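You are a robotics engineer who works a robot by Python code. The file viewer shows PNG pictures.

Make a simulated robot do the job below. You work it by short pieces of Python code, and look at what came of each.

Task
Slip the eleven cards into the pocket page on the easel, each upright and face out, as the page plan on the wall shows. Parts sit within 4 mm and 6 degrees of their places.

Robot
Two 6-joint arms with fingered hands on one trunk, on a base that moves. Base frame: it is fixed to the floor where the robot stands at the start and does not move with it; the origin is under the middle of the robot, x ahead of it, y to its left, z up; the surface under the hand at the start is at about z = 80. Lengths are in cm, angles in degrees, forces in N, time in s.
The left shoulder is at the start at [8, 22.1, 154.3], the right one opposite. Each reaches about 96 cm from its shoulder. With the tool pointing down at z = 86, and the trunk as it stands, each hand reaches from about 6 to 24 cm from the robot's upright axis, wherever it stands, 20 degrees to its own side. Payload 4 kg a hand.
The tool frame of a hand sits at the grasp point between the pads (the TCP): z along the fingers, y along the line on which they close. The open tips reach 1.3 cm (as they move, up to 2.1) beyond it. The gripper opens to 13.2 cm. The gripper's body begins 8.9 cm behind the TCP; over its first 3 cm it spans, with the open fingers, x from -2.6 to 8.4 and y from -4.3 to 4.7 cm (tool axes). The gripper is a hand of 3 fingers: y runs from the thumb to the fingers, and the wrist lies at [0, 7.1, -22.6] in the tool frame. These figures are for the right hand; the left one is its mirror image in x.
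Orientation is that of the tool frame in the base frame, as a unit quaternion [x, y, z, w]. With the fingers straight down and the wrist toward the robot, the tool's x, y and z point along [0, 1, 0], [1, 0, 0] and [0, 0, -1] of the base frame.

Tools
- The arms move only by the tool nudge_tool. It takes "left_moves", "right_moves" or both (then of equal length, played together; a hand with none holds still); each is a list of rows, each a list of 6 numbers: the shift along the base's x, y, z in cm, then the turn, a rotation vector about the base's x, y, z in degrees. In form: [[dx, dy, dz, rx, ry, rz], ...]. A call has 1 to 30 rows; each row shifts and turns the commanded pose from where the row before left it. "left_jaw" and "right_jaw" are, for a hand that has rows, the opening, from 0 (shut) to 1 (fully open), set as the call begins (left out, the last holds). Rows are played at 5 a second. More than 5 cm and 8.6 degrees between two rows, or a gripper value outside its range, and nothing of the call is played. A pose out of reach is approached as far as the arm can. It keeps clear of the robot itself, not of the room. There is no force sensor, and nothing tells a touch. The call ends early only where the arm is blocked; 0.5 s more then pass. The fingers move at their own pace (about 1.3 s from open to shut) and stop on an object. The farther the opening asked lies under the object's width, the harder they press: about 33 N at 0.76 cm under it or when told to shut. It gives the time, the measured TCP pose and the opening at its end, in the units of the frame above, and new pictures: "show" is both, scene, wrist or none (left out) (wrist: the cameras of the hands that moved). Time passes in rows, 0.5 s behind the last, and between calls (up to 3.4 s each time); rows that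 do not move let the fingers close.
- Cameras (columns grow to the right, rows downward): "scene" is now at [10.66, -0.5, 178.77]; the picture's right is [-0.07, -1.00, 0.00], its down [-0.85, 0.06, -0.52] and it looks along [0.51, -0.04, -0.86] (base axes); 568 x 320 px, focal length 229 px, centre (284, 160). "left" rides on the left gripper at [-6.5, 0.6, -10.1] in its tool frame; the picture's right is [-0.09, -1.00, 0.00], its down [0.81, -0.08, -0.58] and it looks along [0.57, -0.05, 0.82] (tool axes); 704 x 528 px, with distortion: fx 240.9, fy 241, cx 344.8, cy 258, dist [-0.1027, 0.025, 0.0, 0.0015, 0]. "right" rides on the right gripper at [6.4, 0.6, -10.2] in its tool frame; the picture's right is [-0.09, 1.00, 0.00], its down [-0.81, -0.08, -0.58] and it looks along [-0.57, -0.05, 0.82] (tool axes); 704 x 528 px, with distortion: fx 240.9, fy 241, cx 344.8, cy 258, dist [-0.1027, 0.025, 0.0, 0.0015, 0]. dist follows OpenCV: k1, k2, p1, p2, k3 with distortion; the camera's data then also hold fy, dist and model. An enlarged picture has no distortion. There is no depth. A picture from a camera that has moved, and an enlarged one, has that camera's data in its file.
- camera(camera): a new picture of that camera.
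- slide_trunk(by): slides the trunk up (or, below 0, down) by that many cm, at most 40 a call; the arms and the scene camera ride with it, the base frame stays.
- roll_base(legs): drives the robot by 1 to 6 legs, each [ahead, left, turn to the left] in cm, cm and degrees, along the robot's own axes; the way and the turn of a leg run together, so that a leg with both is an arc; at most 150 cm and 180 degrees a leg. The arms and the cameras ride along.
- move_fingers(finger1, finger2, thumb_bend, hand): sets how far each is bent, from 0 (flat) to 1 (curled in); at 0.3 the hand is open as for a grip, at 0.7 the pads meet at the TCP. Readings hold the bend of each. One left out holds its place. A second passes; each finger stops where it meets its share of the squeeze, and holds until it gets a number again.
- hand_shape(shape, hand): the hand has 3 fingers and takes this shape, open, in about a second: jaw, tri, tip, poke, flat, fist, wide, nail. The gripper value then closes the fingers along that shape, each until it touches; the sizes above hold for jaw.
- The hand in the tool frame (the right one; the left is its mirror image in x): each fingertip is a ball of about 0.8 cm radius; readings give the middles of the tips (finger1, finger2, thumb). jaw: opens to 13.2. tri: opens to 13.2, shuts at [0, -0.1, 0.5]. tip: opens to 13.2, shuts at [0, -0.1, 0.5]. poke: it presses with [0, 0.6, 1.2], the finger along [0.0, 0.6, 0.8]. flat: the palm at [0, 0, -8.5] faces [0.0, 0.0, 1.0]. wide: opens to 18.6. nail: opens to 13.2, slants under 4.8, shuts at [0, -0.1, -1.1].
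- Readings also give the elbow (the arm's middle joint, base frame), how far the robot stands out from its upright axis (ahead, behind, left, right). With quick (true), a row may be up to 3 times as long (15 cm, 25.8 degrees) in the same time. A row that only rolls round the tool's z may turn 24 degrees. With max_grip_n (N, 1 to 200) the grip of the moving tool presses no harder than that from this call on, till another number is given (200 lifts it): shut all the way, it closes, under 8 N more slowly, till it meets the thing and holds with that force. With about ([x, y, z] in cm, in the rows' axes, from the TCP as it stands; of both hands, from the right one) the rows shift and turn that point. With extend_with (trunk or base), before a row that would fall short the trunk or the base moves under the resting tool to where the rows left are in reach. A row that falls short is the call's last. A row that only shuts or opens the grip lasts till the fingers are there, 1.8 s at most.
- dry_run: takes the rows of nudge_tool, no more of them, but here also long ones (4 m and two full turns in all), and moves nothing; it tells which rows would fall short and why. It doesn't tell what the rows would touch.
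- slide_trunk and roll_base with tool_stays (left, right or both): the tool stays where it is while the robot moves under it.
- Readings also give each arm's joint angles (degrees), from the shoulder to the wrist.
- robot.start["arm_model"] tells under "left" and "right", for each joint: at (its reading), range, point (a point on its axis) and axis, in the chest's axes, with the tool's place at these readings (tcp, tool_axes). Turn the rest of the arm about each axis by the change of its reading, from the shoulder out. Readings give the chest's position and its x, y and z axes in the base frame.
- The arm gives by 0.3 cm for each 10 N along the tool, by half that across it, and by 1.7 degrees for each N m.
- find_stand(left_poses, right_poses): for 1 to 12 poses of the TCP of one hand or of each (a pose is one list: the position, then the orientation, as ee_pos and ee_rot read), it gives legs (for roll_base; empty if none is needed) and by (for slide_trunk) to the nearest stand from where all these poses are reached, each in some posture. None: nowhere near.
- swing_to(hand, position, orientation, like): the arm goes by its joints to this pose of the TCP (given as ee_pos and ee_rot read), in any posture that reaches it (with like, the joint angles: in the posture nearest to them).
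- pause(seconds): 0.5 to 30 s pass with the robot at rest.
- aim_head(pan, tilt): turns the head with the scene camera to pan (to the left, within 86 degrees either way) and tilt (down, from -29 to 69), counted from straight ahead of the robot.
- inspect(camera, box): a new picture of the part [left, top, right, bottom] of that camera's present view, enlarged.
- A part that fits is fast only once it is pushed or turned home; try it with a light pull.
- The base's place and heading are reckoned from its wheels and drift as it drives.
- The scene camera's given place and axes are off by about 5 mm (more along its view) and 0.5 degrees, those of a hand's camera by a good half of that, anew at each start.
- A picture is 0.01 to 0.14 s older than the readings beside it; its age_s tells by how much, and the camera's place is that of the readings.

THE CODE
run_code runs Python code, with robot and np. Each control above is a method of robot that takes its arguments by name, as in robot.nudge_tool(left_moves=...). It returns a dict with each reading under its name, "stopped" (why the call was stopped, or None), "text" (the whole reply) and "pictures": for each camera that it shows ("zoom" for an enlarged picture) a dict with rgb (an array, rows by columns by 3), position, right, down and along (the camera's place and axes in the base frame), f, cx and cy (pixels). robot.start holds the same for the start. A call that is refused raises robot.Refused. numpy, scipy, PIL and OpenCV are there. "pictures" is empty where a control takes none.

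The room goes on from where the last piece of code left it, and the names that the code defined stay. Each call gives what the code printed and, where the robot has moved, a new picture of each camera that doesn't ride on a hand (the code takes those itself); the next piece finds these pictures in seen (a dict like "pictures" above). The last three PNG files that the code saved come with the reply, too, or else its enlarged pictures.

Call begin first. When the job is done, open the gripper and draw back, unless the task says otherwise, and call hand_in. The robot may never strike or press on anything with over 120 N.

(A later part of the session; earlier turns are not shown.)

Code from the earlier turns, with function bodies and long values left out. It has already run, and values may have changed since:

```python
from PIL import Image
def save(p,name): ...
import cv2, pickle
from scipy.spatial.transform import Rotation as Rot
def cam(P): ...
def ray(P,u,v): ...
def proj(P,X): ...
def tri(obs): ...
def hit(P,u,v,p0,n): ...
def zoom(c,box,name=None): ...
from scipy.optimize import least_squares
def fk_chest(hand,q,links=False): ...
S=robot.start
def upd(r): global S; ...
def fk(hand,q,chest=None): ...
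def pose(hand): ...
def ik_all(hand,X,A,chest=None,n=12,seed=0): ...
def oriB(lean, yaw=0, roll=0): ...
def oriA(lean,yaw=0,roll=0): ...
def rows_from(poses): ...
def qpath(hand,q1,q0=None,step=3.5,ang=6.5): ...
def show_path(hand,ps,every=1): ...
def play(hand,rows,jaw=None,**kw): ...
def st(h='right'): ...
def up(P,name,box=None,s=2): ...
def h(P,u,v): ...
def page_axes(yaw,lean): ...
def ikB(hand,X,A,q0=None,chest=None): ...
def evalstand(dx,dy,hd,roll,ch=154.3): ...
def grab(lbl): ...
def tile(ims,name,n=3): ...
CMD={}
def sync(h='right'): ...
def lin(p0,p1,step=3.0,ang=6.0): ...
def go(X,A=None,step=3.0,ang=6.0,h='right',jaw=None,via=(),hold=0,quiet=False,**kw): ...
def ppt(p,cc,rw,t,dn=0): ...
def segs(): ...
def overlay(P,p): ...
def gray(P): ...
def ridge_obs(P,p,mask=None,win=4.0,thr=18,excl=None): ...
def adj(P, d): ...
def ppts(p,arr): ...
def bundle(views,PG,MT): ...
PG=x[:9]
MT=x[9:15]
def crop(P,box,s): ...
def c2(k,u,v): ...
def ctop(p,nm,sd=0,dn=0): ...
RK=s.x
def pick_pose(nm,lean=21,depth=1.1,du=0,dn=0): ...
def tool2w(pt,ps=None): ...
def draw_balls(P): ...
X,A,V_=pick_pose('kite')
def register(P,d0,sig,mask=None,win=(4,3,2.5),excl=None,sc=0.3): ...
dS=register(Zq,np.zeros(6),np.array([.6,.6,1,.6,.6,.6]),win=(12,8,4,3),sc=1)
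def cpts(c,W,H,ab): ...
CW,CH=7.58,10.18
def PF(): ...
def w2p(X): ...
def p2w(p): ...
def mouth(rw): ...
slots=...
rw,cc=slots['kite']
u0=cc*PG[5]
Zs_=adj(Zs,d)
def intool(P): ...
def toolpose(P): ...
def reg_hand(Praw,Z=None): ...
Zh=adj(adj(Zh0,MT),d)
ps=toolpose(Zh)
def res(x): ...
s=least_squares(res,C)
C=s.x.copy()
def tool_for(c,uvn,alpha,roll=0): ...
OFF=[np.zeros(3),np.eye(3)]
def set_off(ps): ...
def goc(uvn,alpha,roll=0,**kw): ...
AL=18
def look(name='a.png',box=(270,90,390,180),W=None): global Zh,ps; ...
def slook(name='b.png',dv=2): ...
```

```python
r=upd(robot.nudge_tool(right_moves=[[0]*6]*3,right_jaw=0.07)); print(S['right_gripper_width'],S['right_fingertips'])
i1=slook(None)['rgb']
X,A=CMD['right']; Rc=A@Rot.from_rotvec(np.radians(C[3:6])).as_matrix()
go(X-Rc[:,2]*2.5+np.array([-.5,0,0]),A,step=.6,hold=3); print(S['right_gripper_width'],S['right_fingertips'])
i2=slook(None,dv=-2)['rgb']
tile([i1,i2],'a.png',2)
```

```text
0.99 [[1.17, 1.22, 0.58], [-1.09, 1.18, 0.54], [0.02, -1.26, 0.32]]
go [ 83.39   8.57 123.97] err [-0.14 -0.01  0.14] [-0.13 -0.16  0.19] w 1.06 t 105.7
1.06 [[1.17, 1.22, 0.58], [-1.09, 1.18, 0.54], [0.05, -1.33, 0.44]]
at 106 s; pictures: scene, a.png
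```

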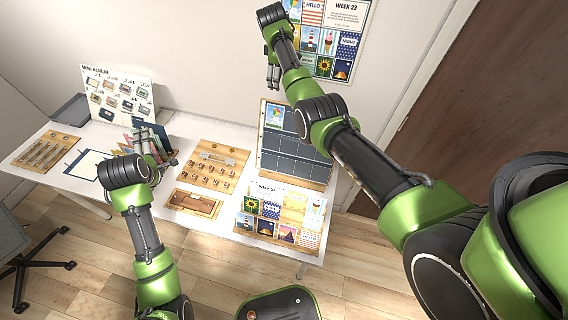

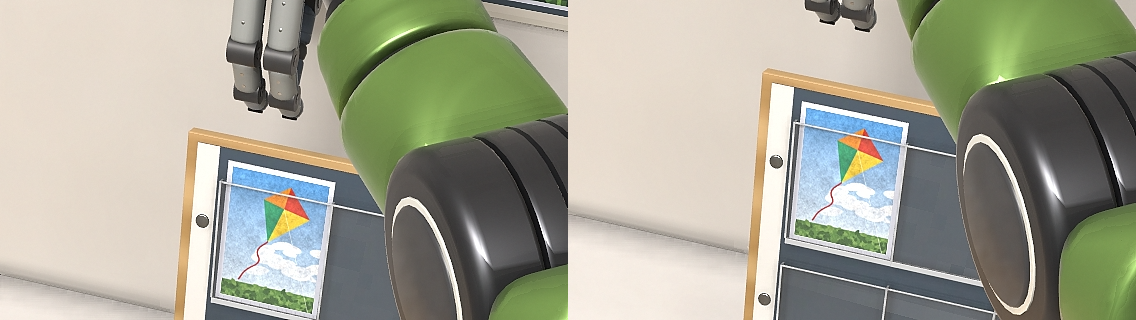

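```python
C0=np.array([0,-0.95,9.45,5.5,0,-0.5])
def pick(nm,du=-0.2,depth=0.8,force=8):
    X,A,V_=pick_pose(nm,depth=depth,du=du)
    Xc,Ac=CMD['right']; via=[]
    if w2p(Xc)[2]<10: via=[(Xc+np.array([-7,0,1.]),Ac)]
    go(X+V_*7,A,via=via,jaw=0.15,quiet=True)
    go(X,A,step=1.5,hold=1)
    i0=zoom('right',[240,80,480,310])['rgb']
    upd(robot.nudge_tool(right_moves=[[0]*6],right_jaw=0.0,max_grip_n=force)); upd(robot.pause(seconds=0.5))
    print(S['right_gripper_width'],S['right_fingertips'])
    go(X+V_*2.4,A,step=0.8,quiet=True); go(X+V_*12,A,step=2,hold=1,quiet=True)
    i1=zoom('right',[240,80,480,310])['rgb']; print(S['right_fingertips'])
    return i0,i1
def ticks(im,box,s,st_=20):
    im=im.copy()
    for x in range((box[0]//st_+1)*st_,box[2],st_):
        X=int((x-box[0]+.5)*s); cv2.line(im,(X,0),(X,8),(255,255,0),1); cv2.putText(im,str(x),(X-14,22),0,.4,(255,255,0),1)
    for y in range((box[1]//st_+1)*st_,box[3],st_):
        Y=int((y-box[1]+.5)*s); cv2.line(im,(0,Y),(8,Y),(255,255,0),1); cv2.putText(im,str(y),(10,Y+4),0,.4,(255,255,0),1)
    return im
def hover(nm,al=26.5):
    global C,rw,cc,u0,AL
    C=C0.copy(); rw,cc=slots[nm]; u0=cc*PG[5]; AL=al; OFF[0]=np.zeros(3); OFF[1]=np.eye(3)
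    Xa,Aa=tool_for(C,[u0,mouth(rw)+2.5,5],AL); go(Xa,Aa,quiet=True)
    goc([u0,mouth(rw)+0.9,1.1],AL,step=1.2,hold=2)
    measure()
def measure(hbox=(262,100,418,217)):
    global Zh,ps,Zs_,Zraw
    Pw=robot.camera(camera='right')['pictures']['right']; Z=zoom('right',list(hbox)); Zraw=adj(Pw,MT)
    d=reg_hand(Pw,Z); Zh=adj(adj(Z,MT),d); ps=toolpose(Zh); Zraw=adj(Zraw,d)
    im=cv2.resize(Z['rgb'],None,fx=2,fy=2,interpolation=cv2.INTER_CUBIC)
    im=(255*(im/255.)**0.7).astype(np.uint8); Image.fromarray(im).save('a.png')
    Zs=slook('b.png',dv=3); d=register(Zs,dS,np.array([.15,.15,.3,.2,.2,.2]),win=(6,4,3),sc=1); print('scene',d-dS,register.info); Zs_=adj(Zs,d)
    print('pred hand',(proj(Zh,tool2w(cpts(C,CW,CH,[(1,0),(1,1)]),ps))*2+.5).round().ravel(),'scene',(proj(Zs_,tool2w(cpts(C,CW,CH,[(-1,1),(1,1),(1,0),(-1,0)]),ps))*2+.5).round().ravel())
i=pick('hello'); tile(i,'c.png',2)
hover('hello')
```

```text
go [ 43.73 -15.21  91.25] err [-0.11 -0.14  0.36] [-0.03  0.19 -0.15] w 2.12 t 112.4
0.01 [[1.2, 0.62, 0.46], [-1.18, 0.65, 0.5], [0.0, -0.8, 0.31]]
[[1.2, 0.62, 0.46], [-1.18, 0.65, 0.5], [0.0, -0.8, 0.31]]
go [ 81.55   0.74 124.22] err [-0.2   0.02  0.22] [ 0.33 -0.03 -0.01] w 0.01 t 122.3
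reg [-0.087 -0.062 -0.015 -0.027 -0.017  0.069] (129, np.float64(0.05), np.float64(1.0)) (117, np.float64(0.18), np.float64(0.97))
scene [-0.003  0.001 -0.044  0.005 -0.016  0.005] (22, np.float64(0.05), np.float64(1.0))
pred hand [575. 348. 625. 663.] scene [445. 124. 688. 172. 661. 413. 441. 367.]
at 122 s; pictures: scene, c.png, a.png, b.png
```

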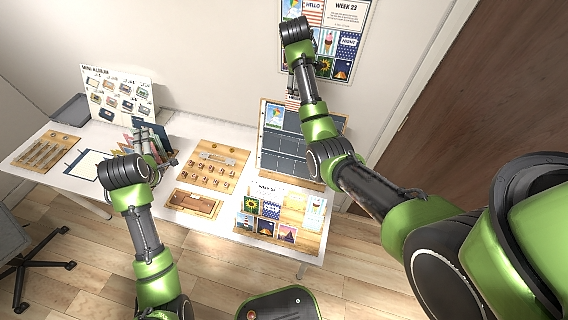

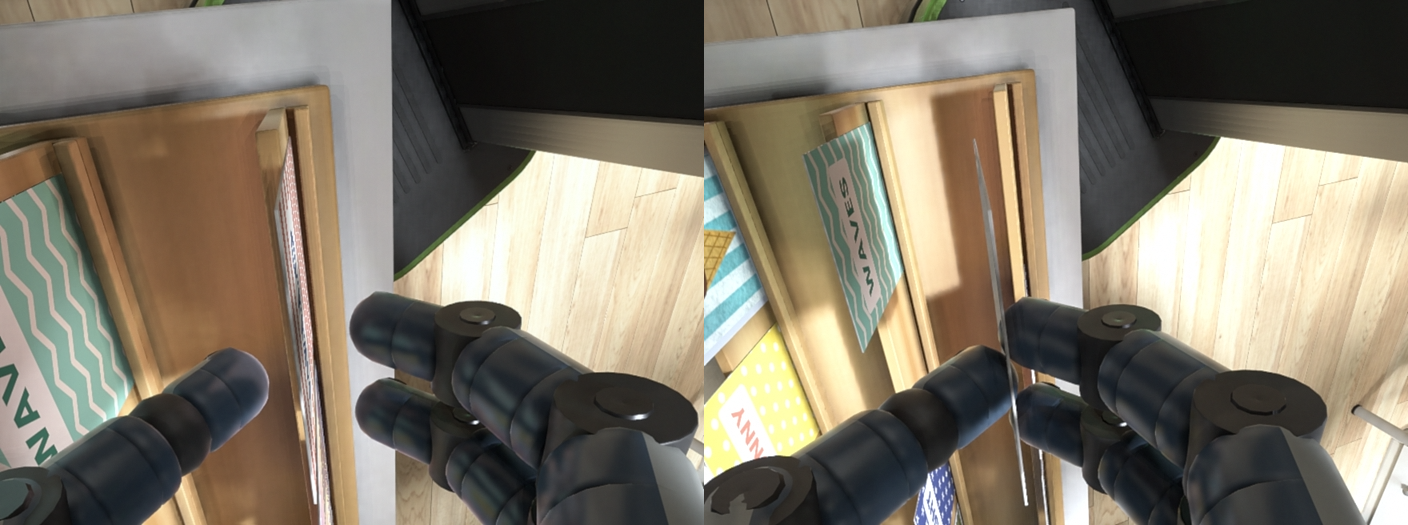

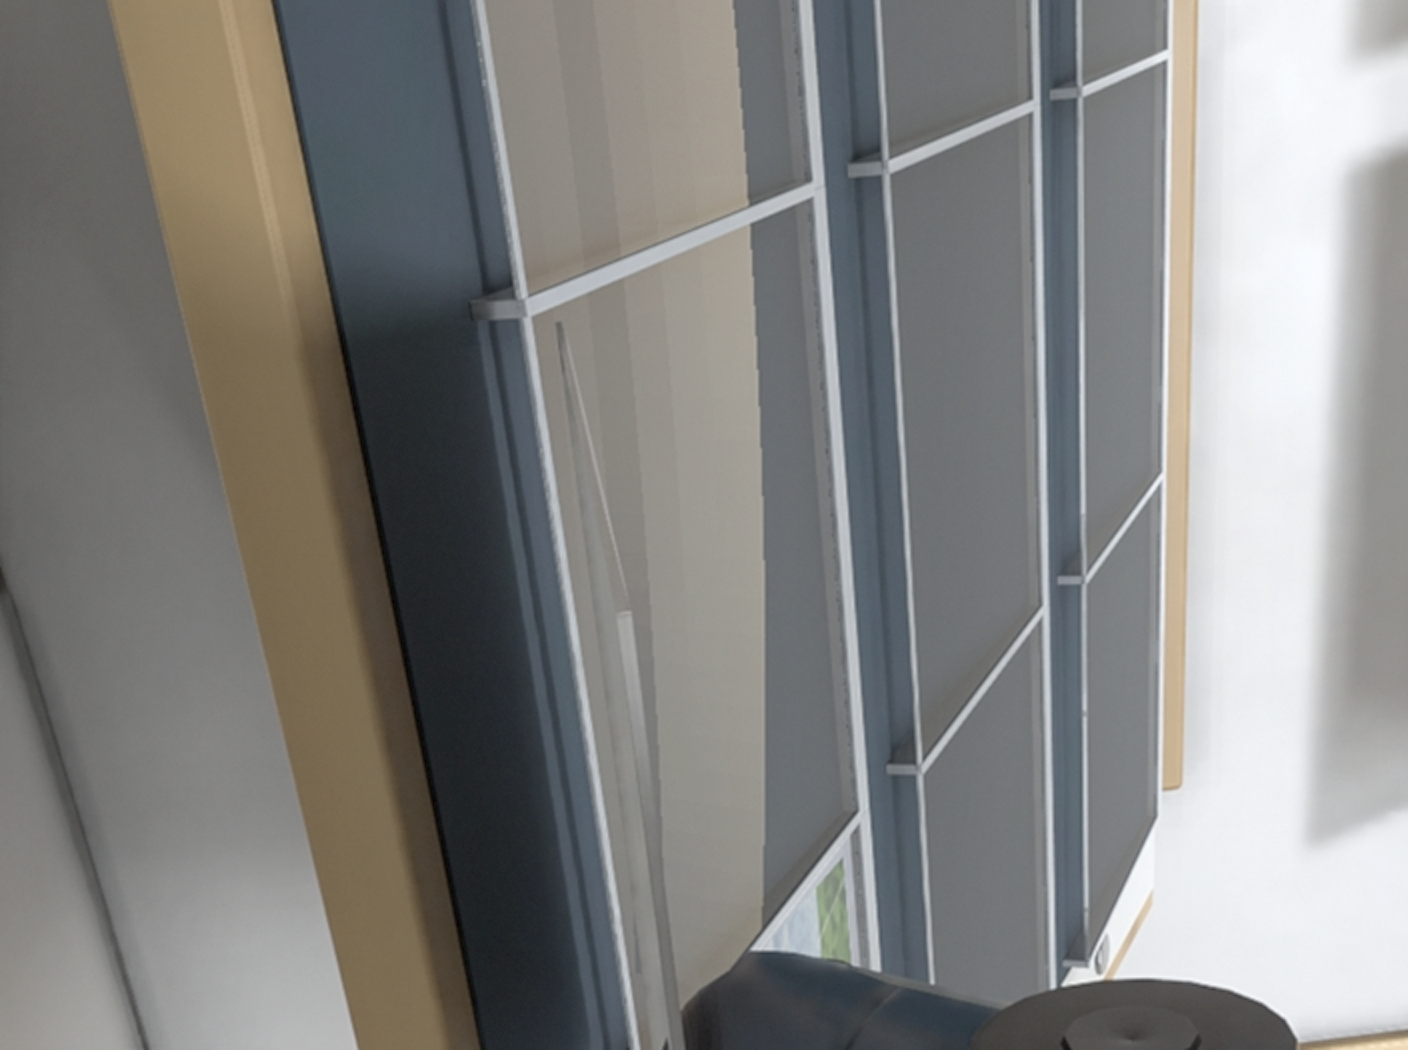

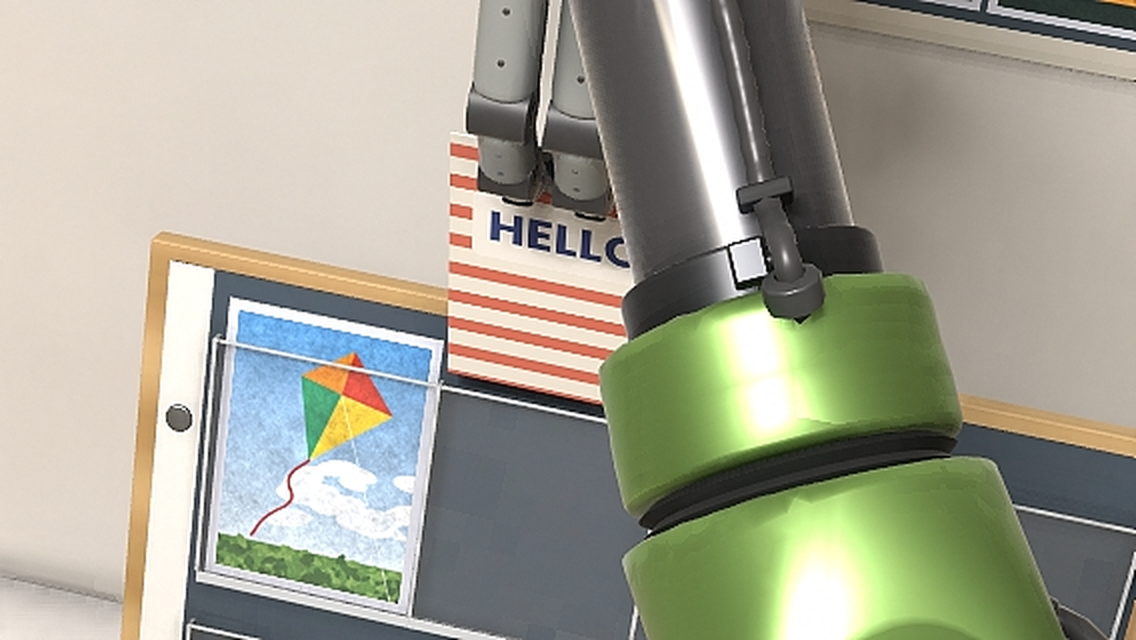

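```python
def fitcard(hb,ht,hedge=(),sc={},sedge=(),W=None):
    # all pixel values from the 2x pictures
    global C
    W=W or CW; pts=[]
    if hb: pts.append(((1,0),h(Zh,*hb),1))
    if ht: pts.append(((1,1),h(Zh,*ht),1))
    key={'TL':(-1,1),'TR':(1,1),'BR':(1,0),'BL':(-1,0)}
    pts+=[(key[k],h(Zs_,*v),1) for k,v in sc.items()]
    E={'T':[(-1,1),(1,1)],'B':[(-1,0),(1,0)],'L':[(-1,0),(-1,1)],'R':[(1,0),(1,1)]}
    eds=[(E[k],h(Zh,u,v)) for k,u,v in hedge]+[(E[k],h(Zs_,u,v)) for k,u,v in sedge]
    def res(x):
        out=[(proj(P,tool2w(cpts(x,W,CH,ab),ps))[0]-[u,v])*w for ab,(P,u,v),w in pts]
        for ab,(P,u,v) in eds:
            a,b=proj(P,tool2w(cpts(x,W,CH,ab),ps)); t=(b-a)/np.linalg.norm(b-a); out.append([t[0]*(v-a[1])-t[1]*(u-a[0])])
        out.append([(cpts(x,W,CH,(0,.88))[0,1]+.08)*15]); out.append((x-C0)/[.5,.5,.3,3,1,2])
        return np.concatenate(out)
    s=least_squares(res,C0); C=s.x.copy(); print('C',C,'res',s.fun.round(1))
    print('card L,R',(w2p(tool2w(cpts(C,W,CH,[(-1,0),(1,0)]),ps))-[u0,mouth(rw),0]).ravel())
def knuckle(): return w2p(tool2w([0,-4.0,-4.2],ps))-[u0,mouth(rw),0]
def lower(W=None,**kw):
    set_off(ps)
    goc([u0,mouth(rw)+0.7,0.4],AL,step=.5,quiet=True); goc([u0,mouth(rw)+0.25,0.08],AL,step=.4,hold=2)
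    look(W=W,**kw); print('knuckle',knuckle()); slook()
fitcard((559,323),(624,612),[('T',676,1040)],{'TL':(451,132),'BL':(447,371)},[('B',601,404)])
lower()
```

```text
C [ 0.174 -1.121  9.721  6.229  0.09   0.073] res [ 0.1  0.1 -0.3  0.  -0.2 -0.3  0.4 -0.1 -0.5 -0.  -1.   0.3 -0.3  0.9  0.2  0.1  0.3]
card L,R [-3.602  0.804  0.973  3.978  0.768  1.047]
go [ 82.44   0.95 123.32] err [-0.05  0.07  0.19] [-0.06  0.02 -0.13] w 0.01 t 123.8
reg [ 0.024 -0.054  0.088  0.104  0.007  0.057] (112, np.float64(0.07), np.float64(0.99)) (67, np.float64(0.13), np.float64(1.0))
card L,R [-3.77   0.261  0.083  3.81   0.282  0.107]
knuckle [-0.183 14.328  2.218]
at 124 s; pictures: scene, a.png, b.png
```

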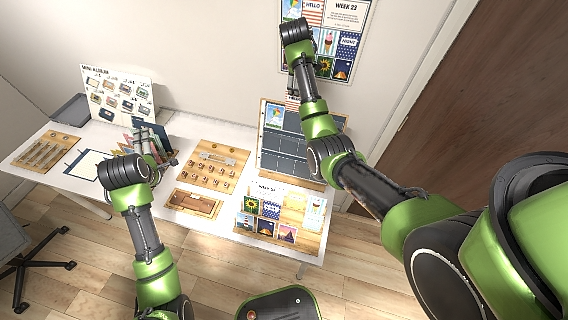

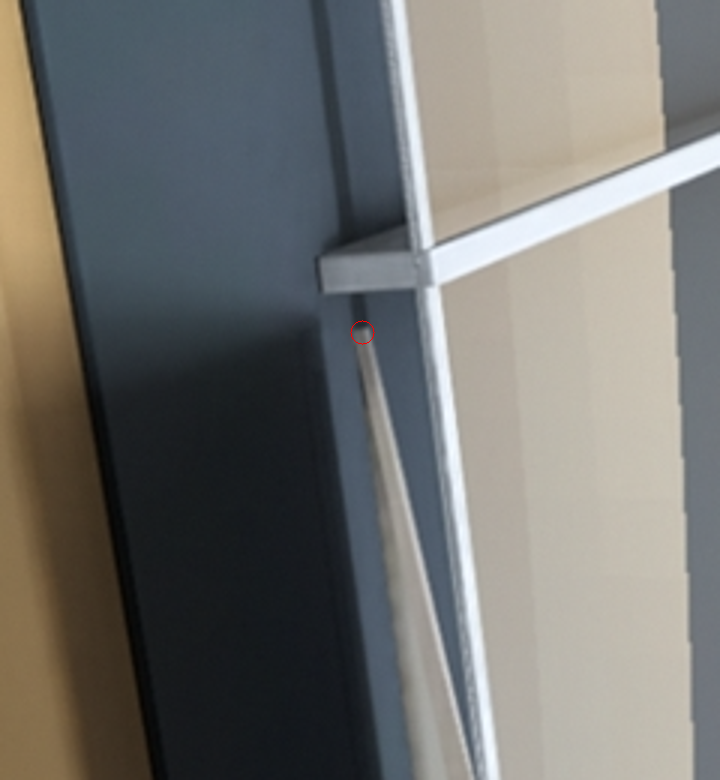

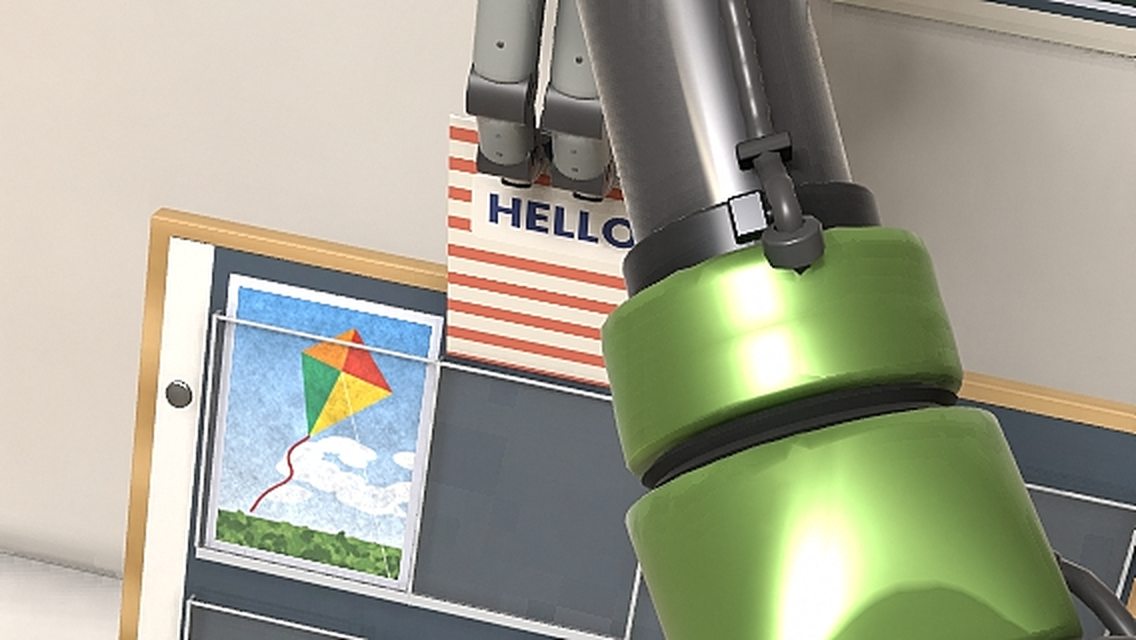

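```python
def best_alpha(nk=1.55):
    for al in np.arange(18,32,.25):
        X,A=tool_for(C,[u0,mouth(rw)-.85,-.16],al)
        if w2p(X+A@[0,-4,-4.2])[2]>=nk: return al
def insert(W=None,**kw):
    set_off(ps); dep=0.39/np.tan(np.radians(AL))
    goc([u0,mouth(rw)-0.2,-0.04],AL,step=.25,quiet=True); goc([u0,mouth(rw)-dep,-0.15],AL,step=.25,hold=2)
    im=look(None,W=W,**kw); print('knuckle',knuckle()); z=slook(None)['rgb']
    return im,z
def release():
    upd(robot.nudge_tool(right_moves=[[0]*6]*4,right_jaw=0.06)); print(S['right_gripper_width'],S['right_fingertips'])
    i1=slook(None)['rgb']; w1=zoom('right',[240,80,480,310])['rgb']
    X,A=CMD['right']; Rc=A@Rot.from_rotvec(np.radians(C[3:6])).as_matrix()
    go(X-Rc[:,2]*2.5+np.array([-.3,0,0]),A,step=.6,hold=3,quiet=True)
    i2=slook(None,dv=-2)['rgb']; w2=zoom('right',[240,80,480,310])['rgb']
    return i1,i2,w1,w2
def side(ims,name):
    H=max(i.shape[0] for i in ims); Image.fromarray(np.hstack([np.pad(i,((0,H-i.shape[0]),(0,0),(0,0))) for i in ims])).save(name)
AL=best_alpha(); print(AL)
im,z=insert(); side([im,cv2.resize(z,None,fx=2,fy=2)[:,200:900]],'a.png')
```

```text
25.0
go [ 82.33   0.84 122.28] err [-0.17 -0.02  0.25] [ 0.02 -0.18 -0.16] w 0.01 t 126.4
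reg [ 0.111 -0.122  0.018  0.008 -0.018 -0.021] (109, np.float64(0.04), np.float64(1.0)) (79, np.float64(0.16), np.float64(1.0))
card L,R [-3.764 -0.833 -0.225  3.816 -0.845 -0.217]
knuckle [-0.111 13.265  1.561]
at 126 s; pictures: scene, a.png
```

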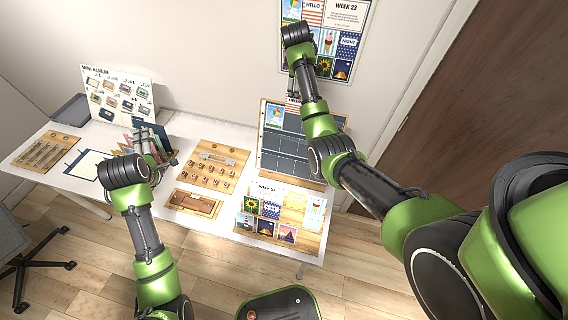

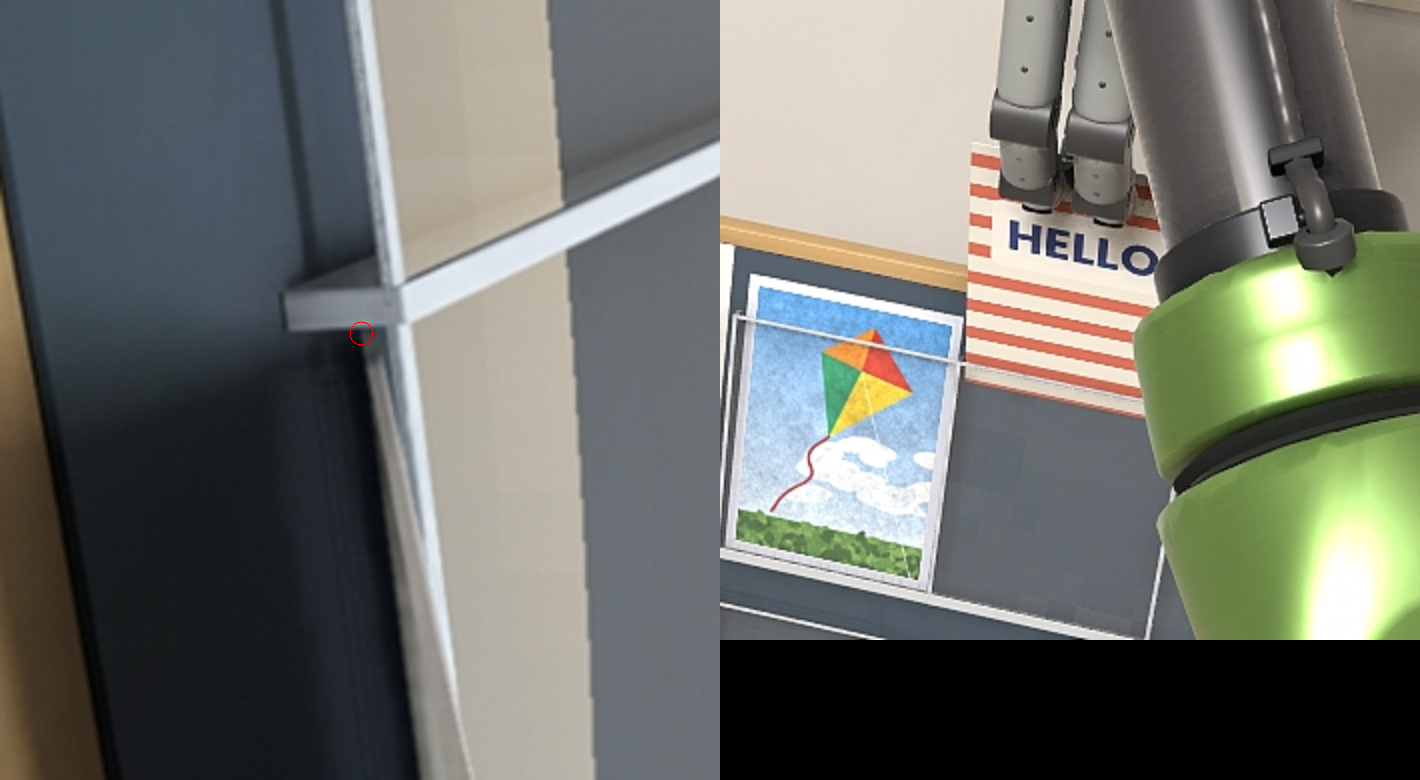

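```python
def rel_show(name='a.png'):
    i1,i2,w1,w2=release(); f=lambda w:cv2.resize(w,(568,424),interpolation=cv2.INTER_AREA)
    Image.fromarray(np.vstack([np.hstack([i1,i2]),np.hstack([f(w1),f(w2)])])).save(name)
rel_show()
```

```text
0.91 [[1.22, 1.2, 0.5], [-1.2, 1.29, 0.54], [-0.03, -1.31, 0.39]]
at 130 s; pictures: scene, a.png
```

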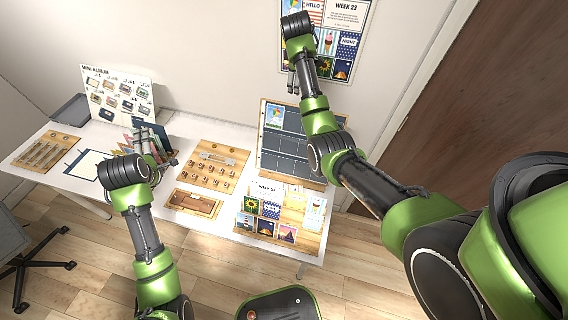

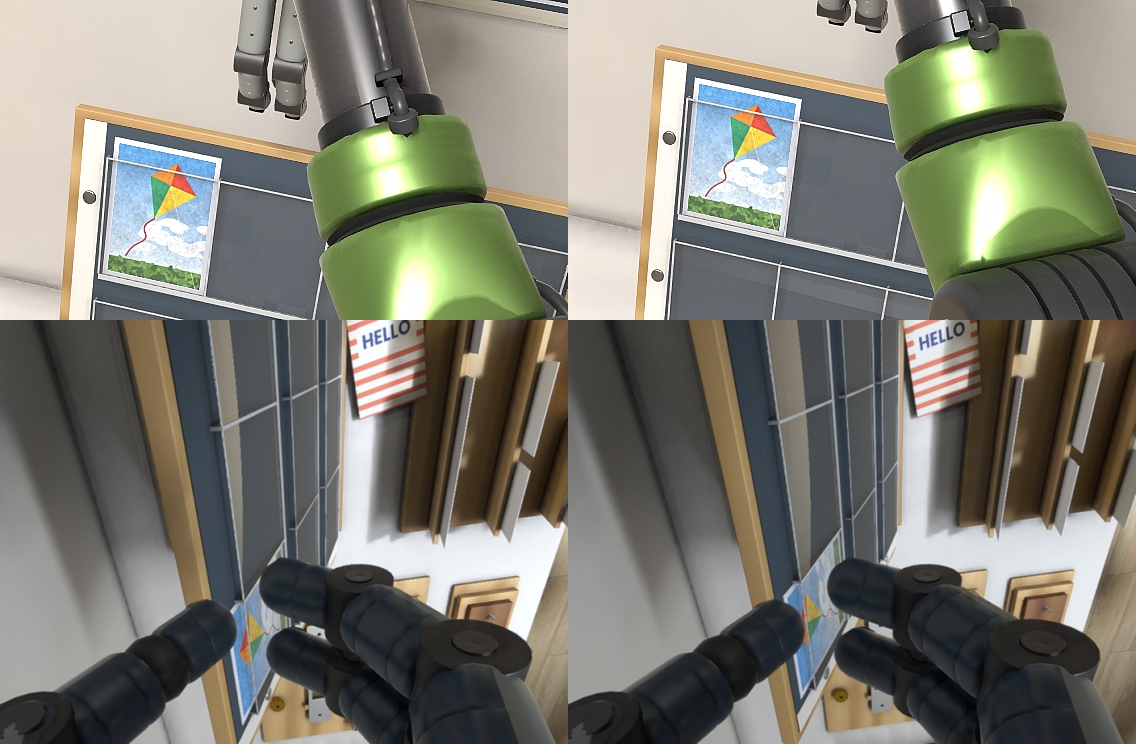

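```python
Xc,Ac=CMD['right']
go([66,-2,108],oriB(0,-2),via=[(Xc+np.array([-8,0,0.]),Ac)],hold=2)
H1=adj(robot.camera(camera='right')['pictures']['right'],MT); H1z=adj(zoom('right',[240,0,480,180]),MT)
go([65,-8,100],oriB(0,-2),hold=2)
H2=adj(robot.camera(camera='right')['pictures']['right'],MT); H2z=adj(zoom('right',[240,40,480,220]),MT)
tile([H1['rgb'],H2['rgb']],'a.png',2); tile([H1z['rgb'],H2z['rgb']],'b.png',2)
```

```text
go [ 66.08  -1.95 108.29] err [0.08 0.05 0.29] [0.17 0.48 0.06] w 0.91 t 132.4
go [ 65.01  -8.01 100.33] err [ 0.01 -0.01  0.33] [ 0.33  0.16 -0.11] w 0.91 t 133.7
at 134 s; pictures: scene, a.png, b.png
```

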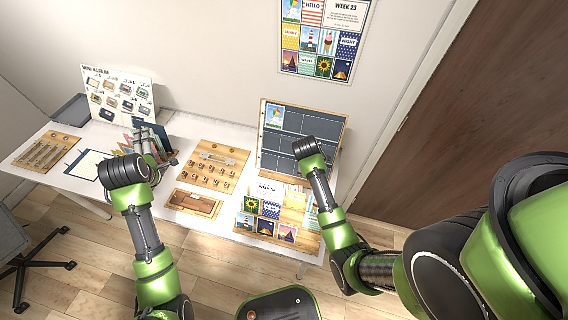

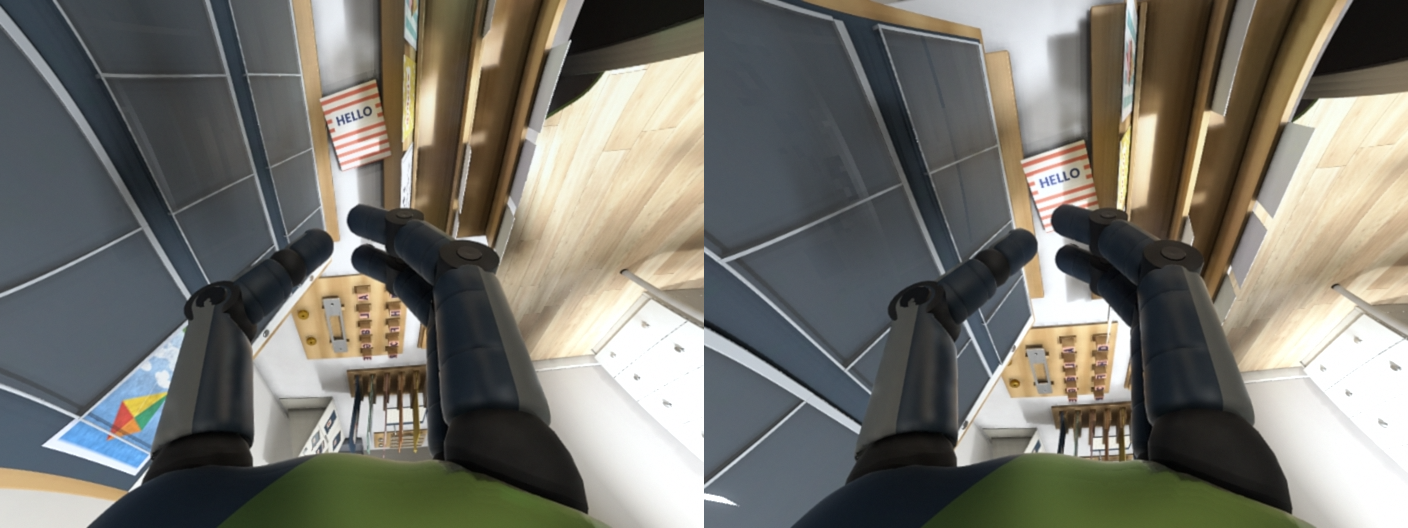

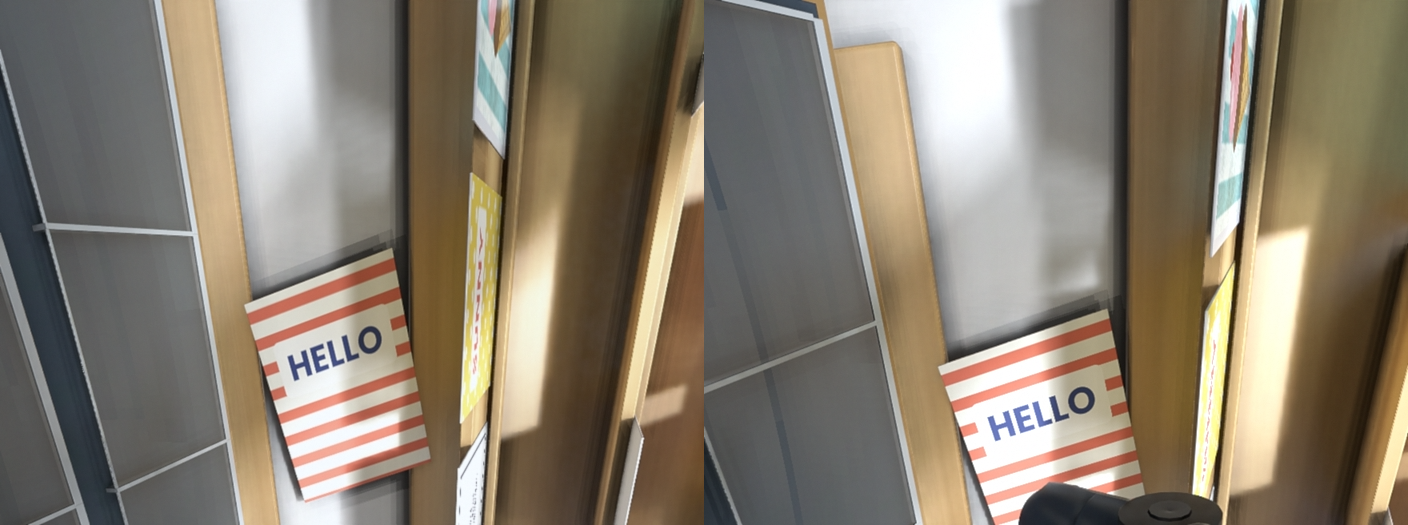

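```python
oc=[((-1,1),(H1z,245,303)),((1,1),(H1z,391,248)),((1,0),(H1z,431,460)),((-1,0),(H1z,305,502)),((-1,1),(H2z,234,366)),((1,1),(H2z,402,309)),((-1,0),(H2,342,232))]
def wc(x,ab):
    R=Rot.from_rotvec(x[3:6]).as_matrix(); return x[:3]+R[:,0]*ab[0]*CW/2+R[:,1]*(ab[1]-.5)*CH
s=least_squares(lambda x:np.concatenate([proj(P,wc(x,ab))[0]-[u,v] for ab,(P,u,v) in oc]),[64,-3,81,0,0,3.0]); HL=s.x; print(s.fun.round(1))
for ab in [(-1,1),(1,1),(1,0),(-1,0)]: print(ab,wc(HL,ab))
print(Rot.from_rotvec(HL[3:]).as_matrix())
for z in (80.0,81,81.3):
    print(z,'easel base',[hit(P,u,v,[0,0,z],[0,0,1]).round(2) for P,u,v in [(H1z,217,0),(H1z,246,290),(H1z,277,520),(H2z,197,45),(H2z,242,360)]])
    print(z,'rack base',[hit(P,u,v,[0,0,z],[0,0,1]).round(2) for P,u,v in [(H1z,411,0),(H1z,410,290),(H1z,410,520),(H2z,426,0),(H2z,426,360)]])
go([64,-14,98],oriB(0,-2,-20),hold=2)
H3=adj(robot.camera(camera='right')['pictures']['right'],MT); save(H3,'a.png')
uv=proj(H3,HL[:3])[0]; print(uv); H3z=adj(zoom('right',[uv[0]-90,uv[1]-90,uv[0]+90,uv[1]+50]),MT); up(H3z,'b.png')
```

```text
[-0.5  1.1  0.8 -0.3 -1.   0.8  0.4 -0.2 -0.3 -0.3  0.3 -0.8  0.6  0.2]
(-1, 1) [68.132 -8.164 81.411]
(1, 1) [60.663 -9.436 81.188]
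(1, 0) [58.963  0.597 80.893]
(-1, 0) [66.432  1.869 81.117]
[[-0.985  0.167 -0.034]
 [-0.168 -0.986  0.024]
 [-0.029  0.029  0.999]]
80.0 easel base [array([ 67.36, -18.64,  80.  ]), array([68.06, -8.74, 80.  ]), array([68.39,  3.03, 80.  ]), array([ 67.44, -18.77,  80.  ]), array([67.91, -8.05, 80.  ])]
80.0 rack base [array([ 59.27, -17.59,  80.  ]), array([59.69, -7.64, 80.  ]), array([60.13,  4.14, 80.  ]), array([ 59.25, -18.85,  80.  ]), array([59.55, -6.94, 80.  ])]
81 easel base [array([ 67.3 , -18.36,  81.  ]), array([67.98, -8.72, 81.  ]), array([68.3 ,  2.74, 81.  ]), array([ 67.32, -18.63,  81.  ]), array([67.78, -8.26, 81.  ])]
81 rack base [array([ 59.42, -17.34,  81.  ]), array([59.83, -7.65, 81.  ]), array([60.26,  3.82, 81.  ]), array([ 59.41, -18.71,  81.  ]), array([59.7 , -7.18, 81.  ])]
81.3 easel base [array([ 67.28, -18.28,  81.3 ]), array([67.96, -8.72, 81.3 ]), array([68.28,  2.65, 81.3 ]), array([ 67.29, -18.58,  81.3 ]), array([67.74, -8.32, 81.3 ])]
81.3 rack base [array([ 59.47, -17.27,  81.3 ]), array([59.87, -7.65, 81.3 ]), array([60.29,  3.72, 81.3 ]), array([ 59.45, -18.66,  81.3 ]), array([59.74, -7.26, 81.3 ])]
go [ 64.07 -14.06  98.2 ] err [ 0.07 -0.06  0.2 ] [-0.05  0.01 -0.38] w 0.91 t 135.2
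[354.153 186.888]
at 135 s; pictures: scene, a.png, b.png
```

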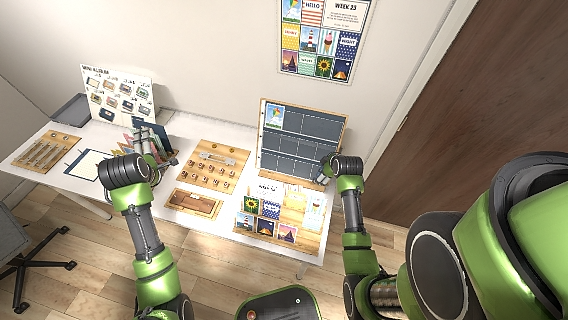

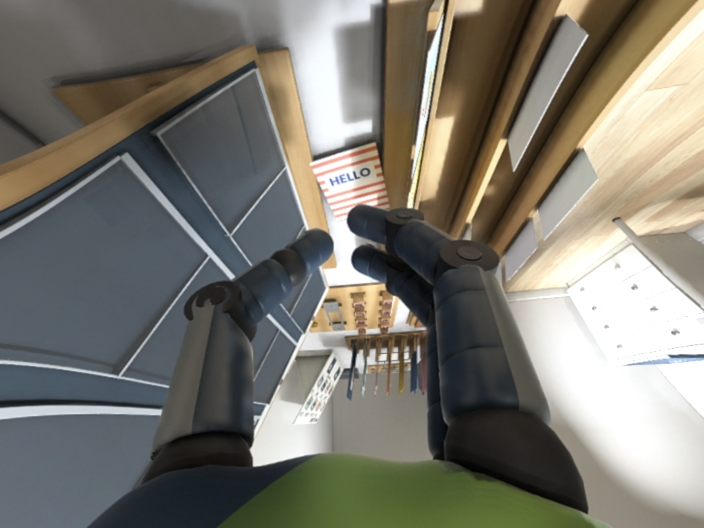

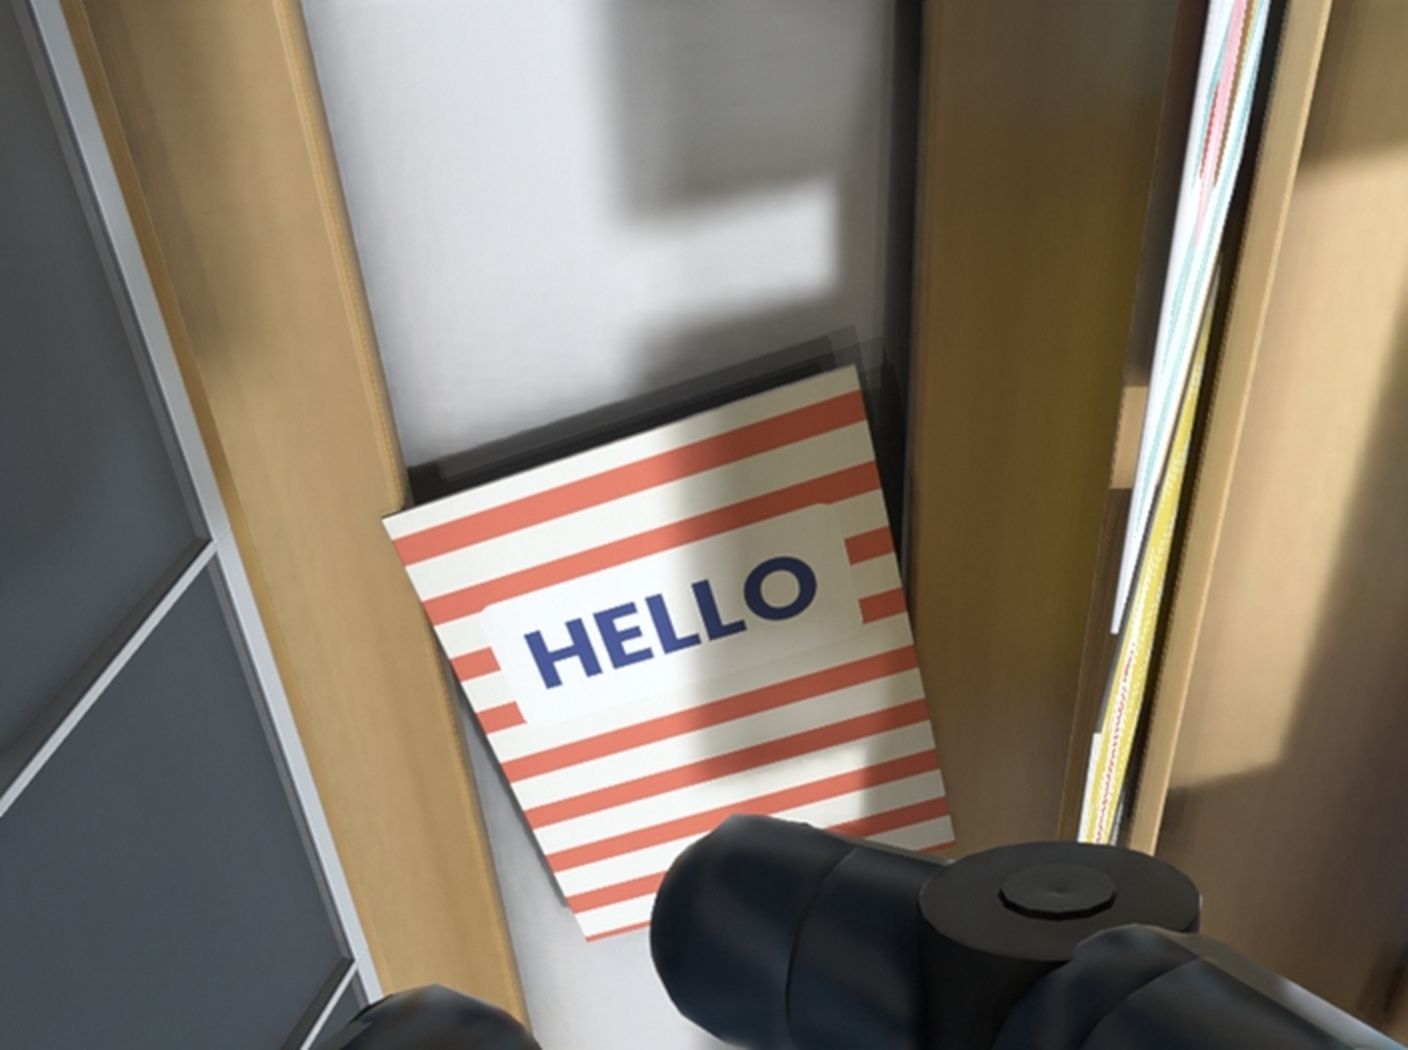

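```python
go([60,-8,108],oriB(0,-2),via=[(np.array([62,-14,104.]),CMD['right'][1])],jaw=0.15,hold=2)
def mf(f=None,t=None,wait=0.5):
    a={}
    if f is not None: a.update(finger1=f,finger2=f)
    if t is not None: a['thumb_bend']=t
    upd(robot.move_fingers(hand='right',**a))
    if wait: upd(robot.pause(seconds=wait))
    print(f,t,S['right_fingertips'],S['right_bend'],S['right_gripper_width'])
ims=[]
mf(0.66,0.5); grab('.66 .5')
for f in (0.70,0.73,0.76,0.79,0.82): mf(f); grab(str(f))
mf(0.6)
for t in (0.55,0.58,0.61,0.64,0.67): mf(None,t)
tile(ims,'a.png')
```

```text
go [ 60.07  -7.94 108.27] err [0.07 0.06 0.27] [ 0.17  0.32 -0.27] w 2.08 t 137.1
0.66 0.5 [[1.28, 1.52, 0.61], [-1.12, 1.53, 0.47], [-0.05, -4.23, 0.46]] [0.66, 0.66, 0.5] 4.29
0.7 None [[1.18, 0.81, 0.52], [-1.25, 0.74, 0.52], [-0.05, -4.23, 0.46]] [0.7, 0.7, 0.5] 3.67
0.73 None [[1.21, 0.31, 0.2], [-1.2, 0.31, 0.22], [-0.05, -4.23, 0.46]] [0.73, 0.73, 0.5] 3.13
0.76 None [[1.17, -0.27, -0.21], [-1.19, -0.18, -0.19], [-0.05, -4.23, 0.46]] [0.76, 0.76, 0.5] 2.68
0.79 None [[1.22, -0.69, -0.8], [-1.21, -0.71, -0.63], [-0.05, -4.23, 0.46]] [0.79, 0.79, 0.5] 2.38
0.82 None [[1.21, -0.97, -1.19], [-1.24, -1.13, -1.2], [-0.05, -4.23, 0.46]] [0.82, 0.82, 0.5] 2.19
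0.6 None [[1.2, 1.65, 0.33], [-1.21, 1.73, 0.42], [-0.05, -4.23, 0.46]] [0.65, 0.65, 0.5] 4.54
None 0.55 [[1.21, 2.36, 0.56], [-1.26, 2.41, 0.41], [-0.06, -3.4, 0.42]] [0.6, 0.6, 0.55] 4.48
None 0.58 [[1.21, 2.36, 0.56], [-1.26, 2.41, 0.41], [-0.06, -3.15, 0.35]] [0.6, 0.6, 0.57] 4.12
None 0.61 [[1.21, 2.36, 0.56], [-1.26, 2.41, 0.41], [0.01, -2.36, 0.42]] [0.6, 0.6, 0.61] 3.48
None 0.64 [[1.21, 2.36, 0.56], [-1.26, 2.41, 0.41], [-0.03, -1.88, 0.33]] [0.6, 0.6, 0.64] 3.0
None 0.67 [[1.21, 2.36, 0.56], [-1.26, 2.41, 0.41], [-0.04, -1.45, 0.38]] [0.6, 0.6, 0.67] 2.53
at 155 s; pictures: scene, a.png
```

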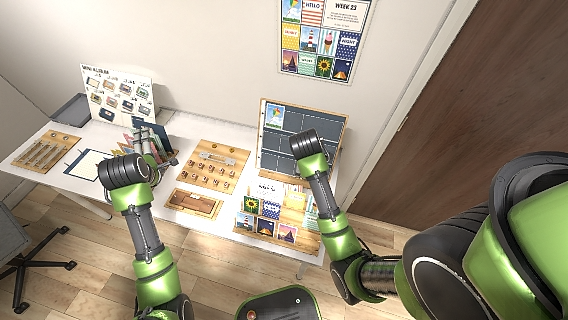

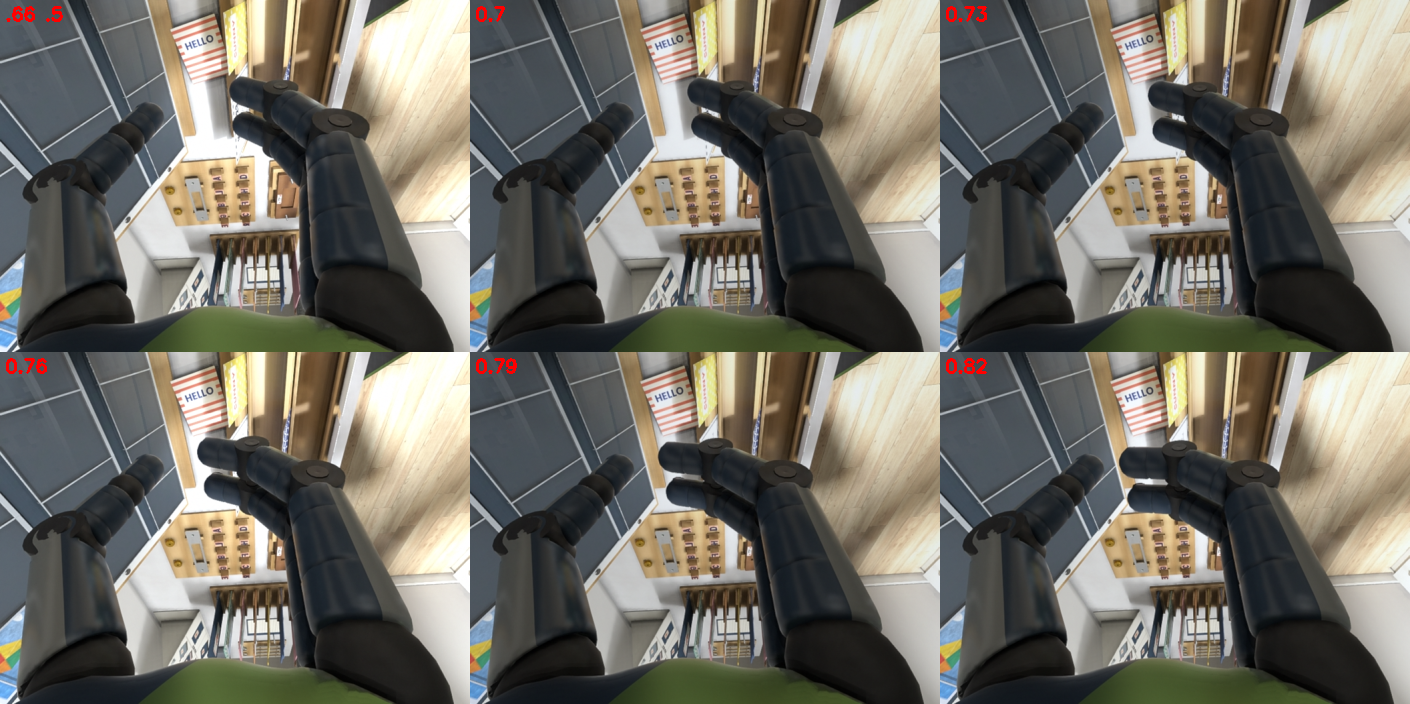

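```python
PHI=18; PT=np.array([0,-0.95,0.10])
def pick_pose2(nm,depth=0.95,du=-0.1,dn=0):
    U,V,N=page_axes(RK[3],RK[4]); A=oriB(RK[4]-PHI,RK[3]); c=ctop(RK,nm)-V*depth+U*du+N*dn
    return c-A@PT,A,V
def pre(nm,**kw):
    global X,A,V_
    X,A,V_=pick_pose2(nm,**kw); Xc,Ac=CMD['right']; via=[]
    if w2p(Xc)[2]<10: via=[(Xc+np.array([-7,0,1.]),Ac)]
    go(X+V_*6,A,via=via,quiet=True); mf(0.705,0.595,wait=0)
    go(X+V_*2.2,A,step=1.5,quiet=True); go(X,A,step=1,hold=1)
    return zoom('right',[240,100,480,300])['rgb']
i0=pre('sunny'); print(S['right_fingertips'])
mf(0.765,0.72); i1=zoom('right',[240,100,480,300])['rgb']
tile([i0,i1],'a.png',2)
```

```text
0.705 0.595 [[1.22, 1.33, 0.56], [-1.18, 1.2, 0.59], [-0.04, -2.75, 0.38]] [0.67, 0.67, 0.59] 2.67
go [57.86 -6.95 90.73] err [-0.04 -0.04  0.24] [-0.06  0.24 -0.21] w 2.27 t 159.8
[[1.16, 0.87, 0.49], [-1.27, 0.83, 0.5], [-0.04, -2.75, 0.38]]
0.765 0.72 [[1.17, -0.1, -0.24], [-1.2, -0.16, -0.08], [0.0, -1.27, 0.5]] [0.75, 0.75, 0.69] 0.28
at 162 s; pictures: scene, a.png
```

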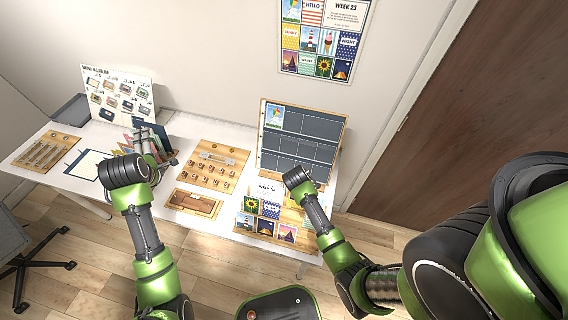

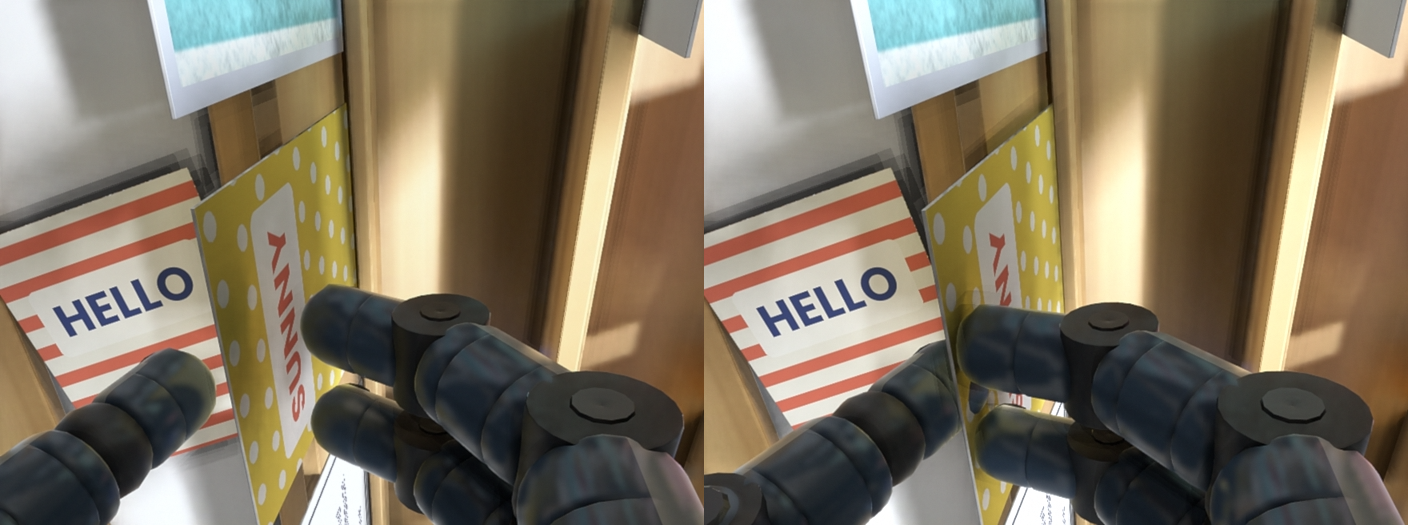

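```python
go(X+V_*2.4,A,step=0.8,hold=1,quiet=True); i0=zoom('right',[240,100,480,300])['rgb']; print(S['right_fingertips'])
go(X+V_*12,A,step=2,hold=3); print(S['right_fingertips'])
Zt=zoom('right',[240,100,480,300]); tile([i0,Zt['rgb']],'a.png',2)
Zs=zoom('scene',[250,140,345,230]); up(Zs,'b.png')
```

```text
[[1.17, -0.1, -0.24], [-1.22, -0.04, -0.15], [0.0, -1.27, 0.5]]
go [ 62.31  -7.06 101.84] err [ 0.02 -0.01  0.18] [-0.06  0.24 -0.37] w 0.26 t 164.4
[[1.17, -0.1, -0.24], [-1.22, -0.04, -0.15], [0.0, -1.27, 0.5]]
at 164 s; pictures: scene, a.png, b.png
```

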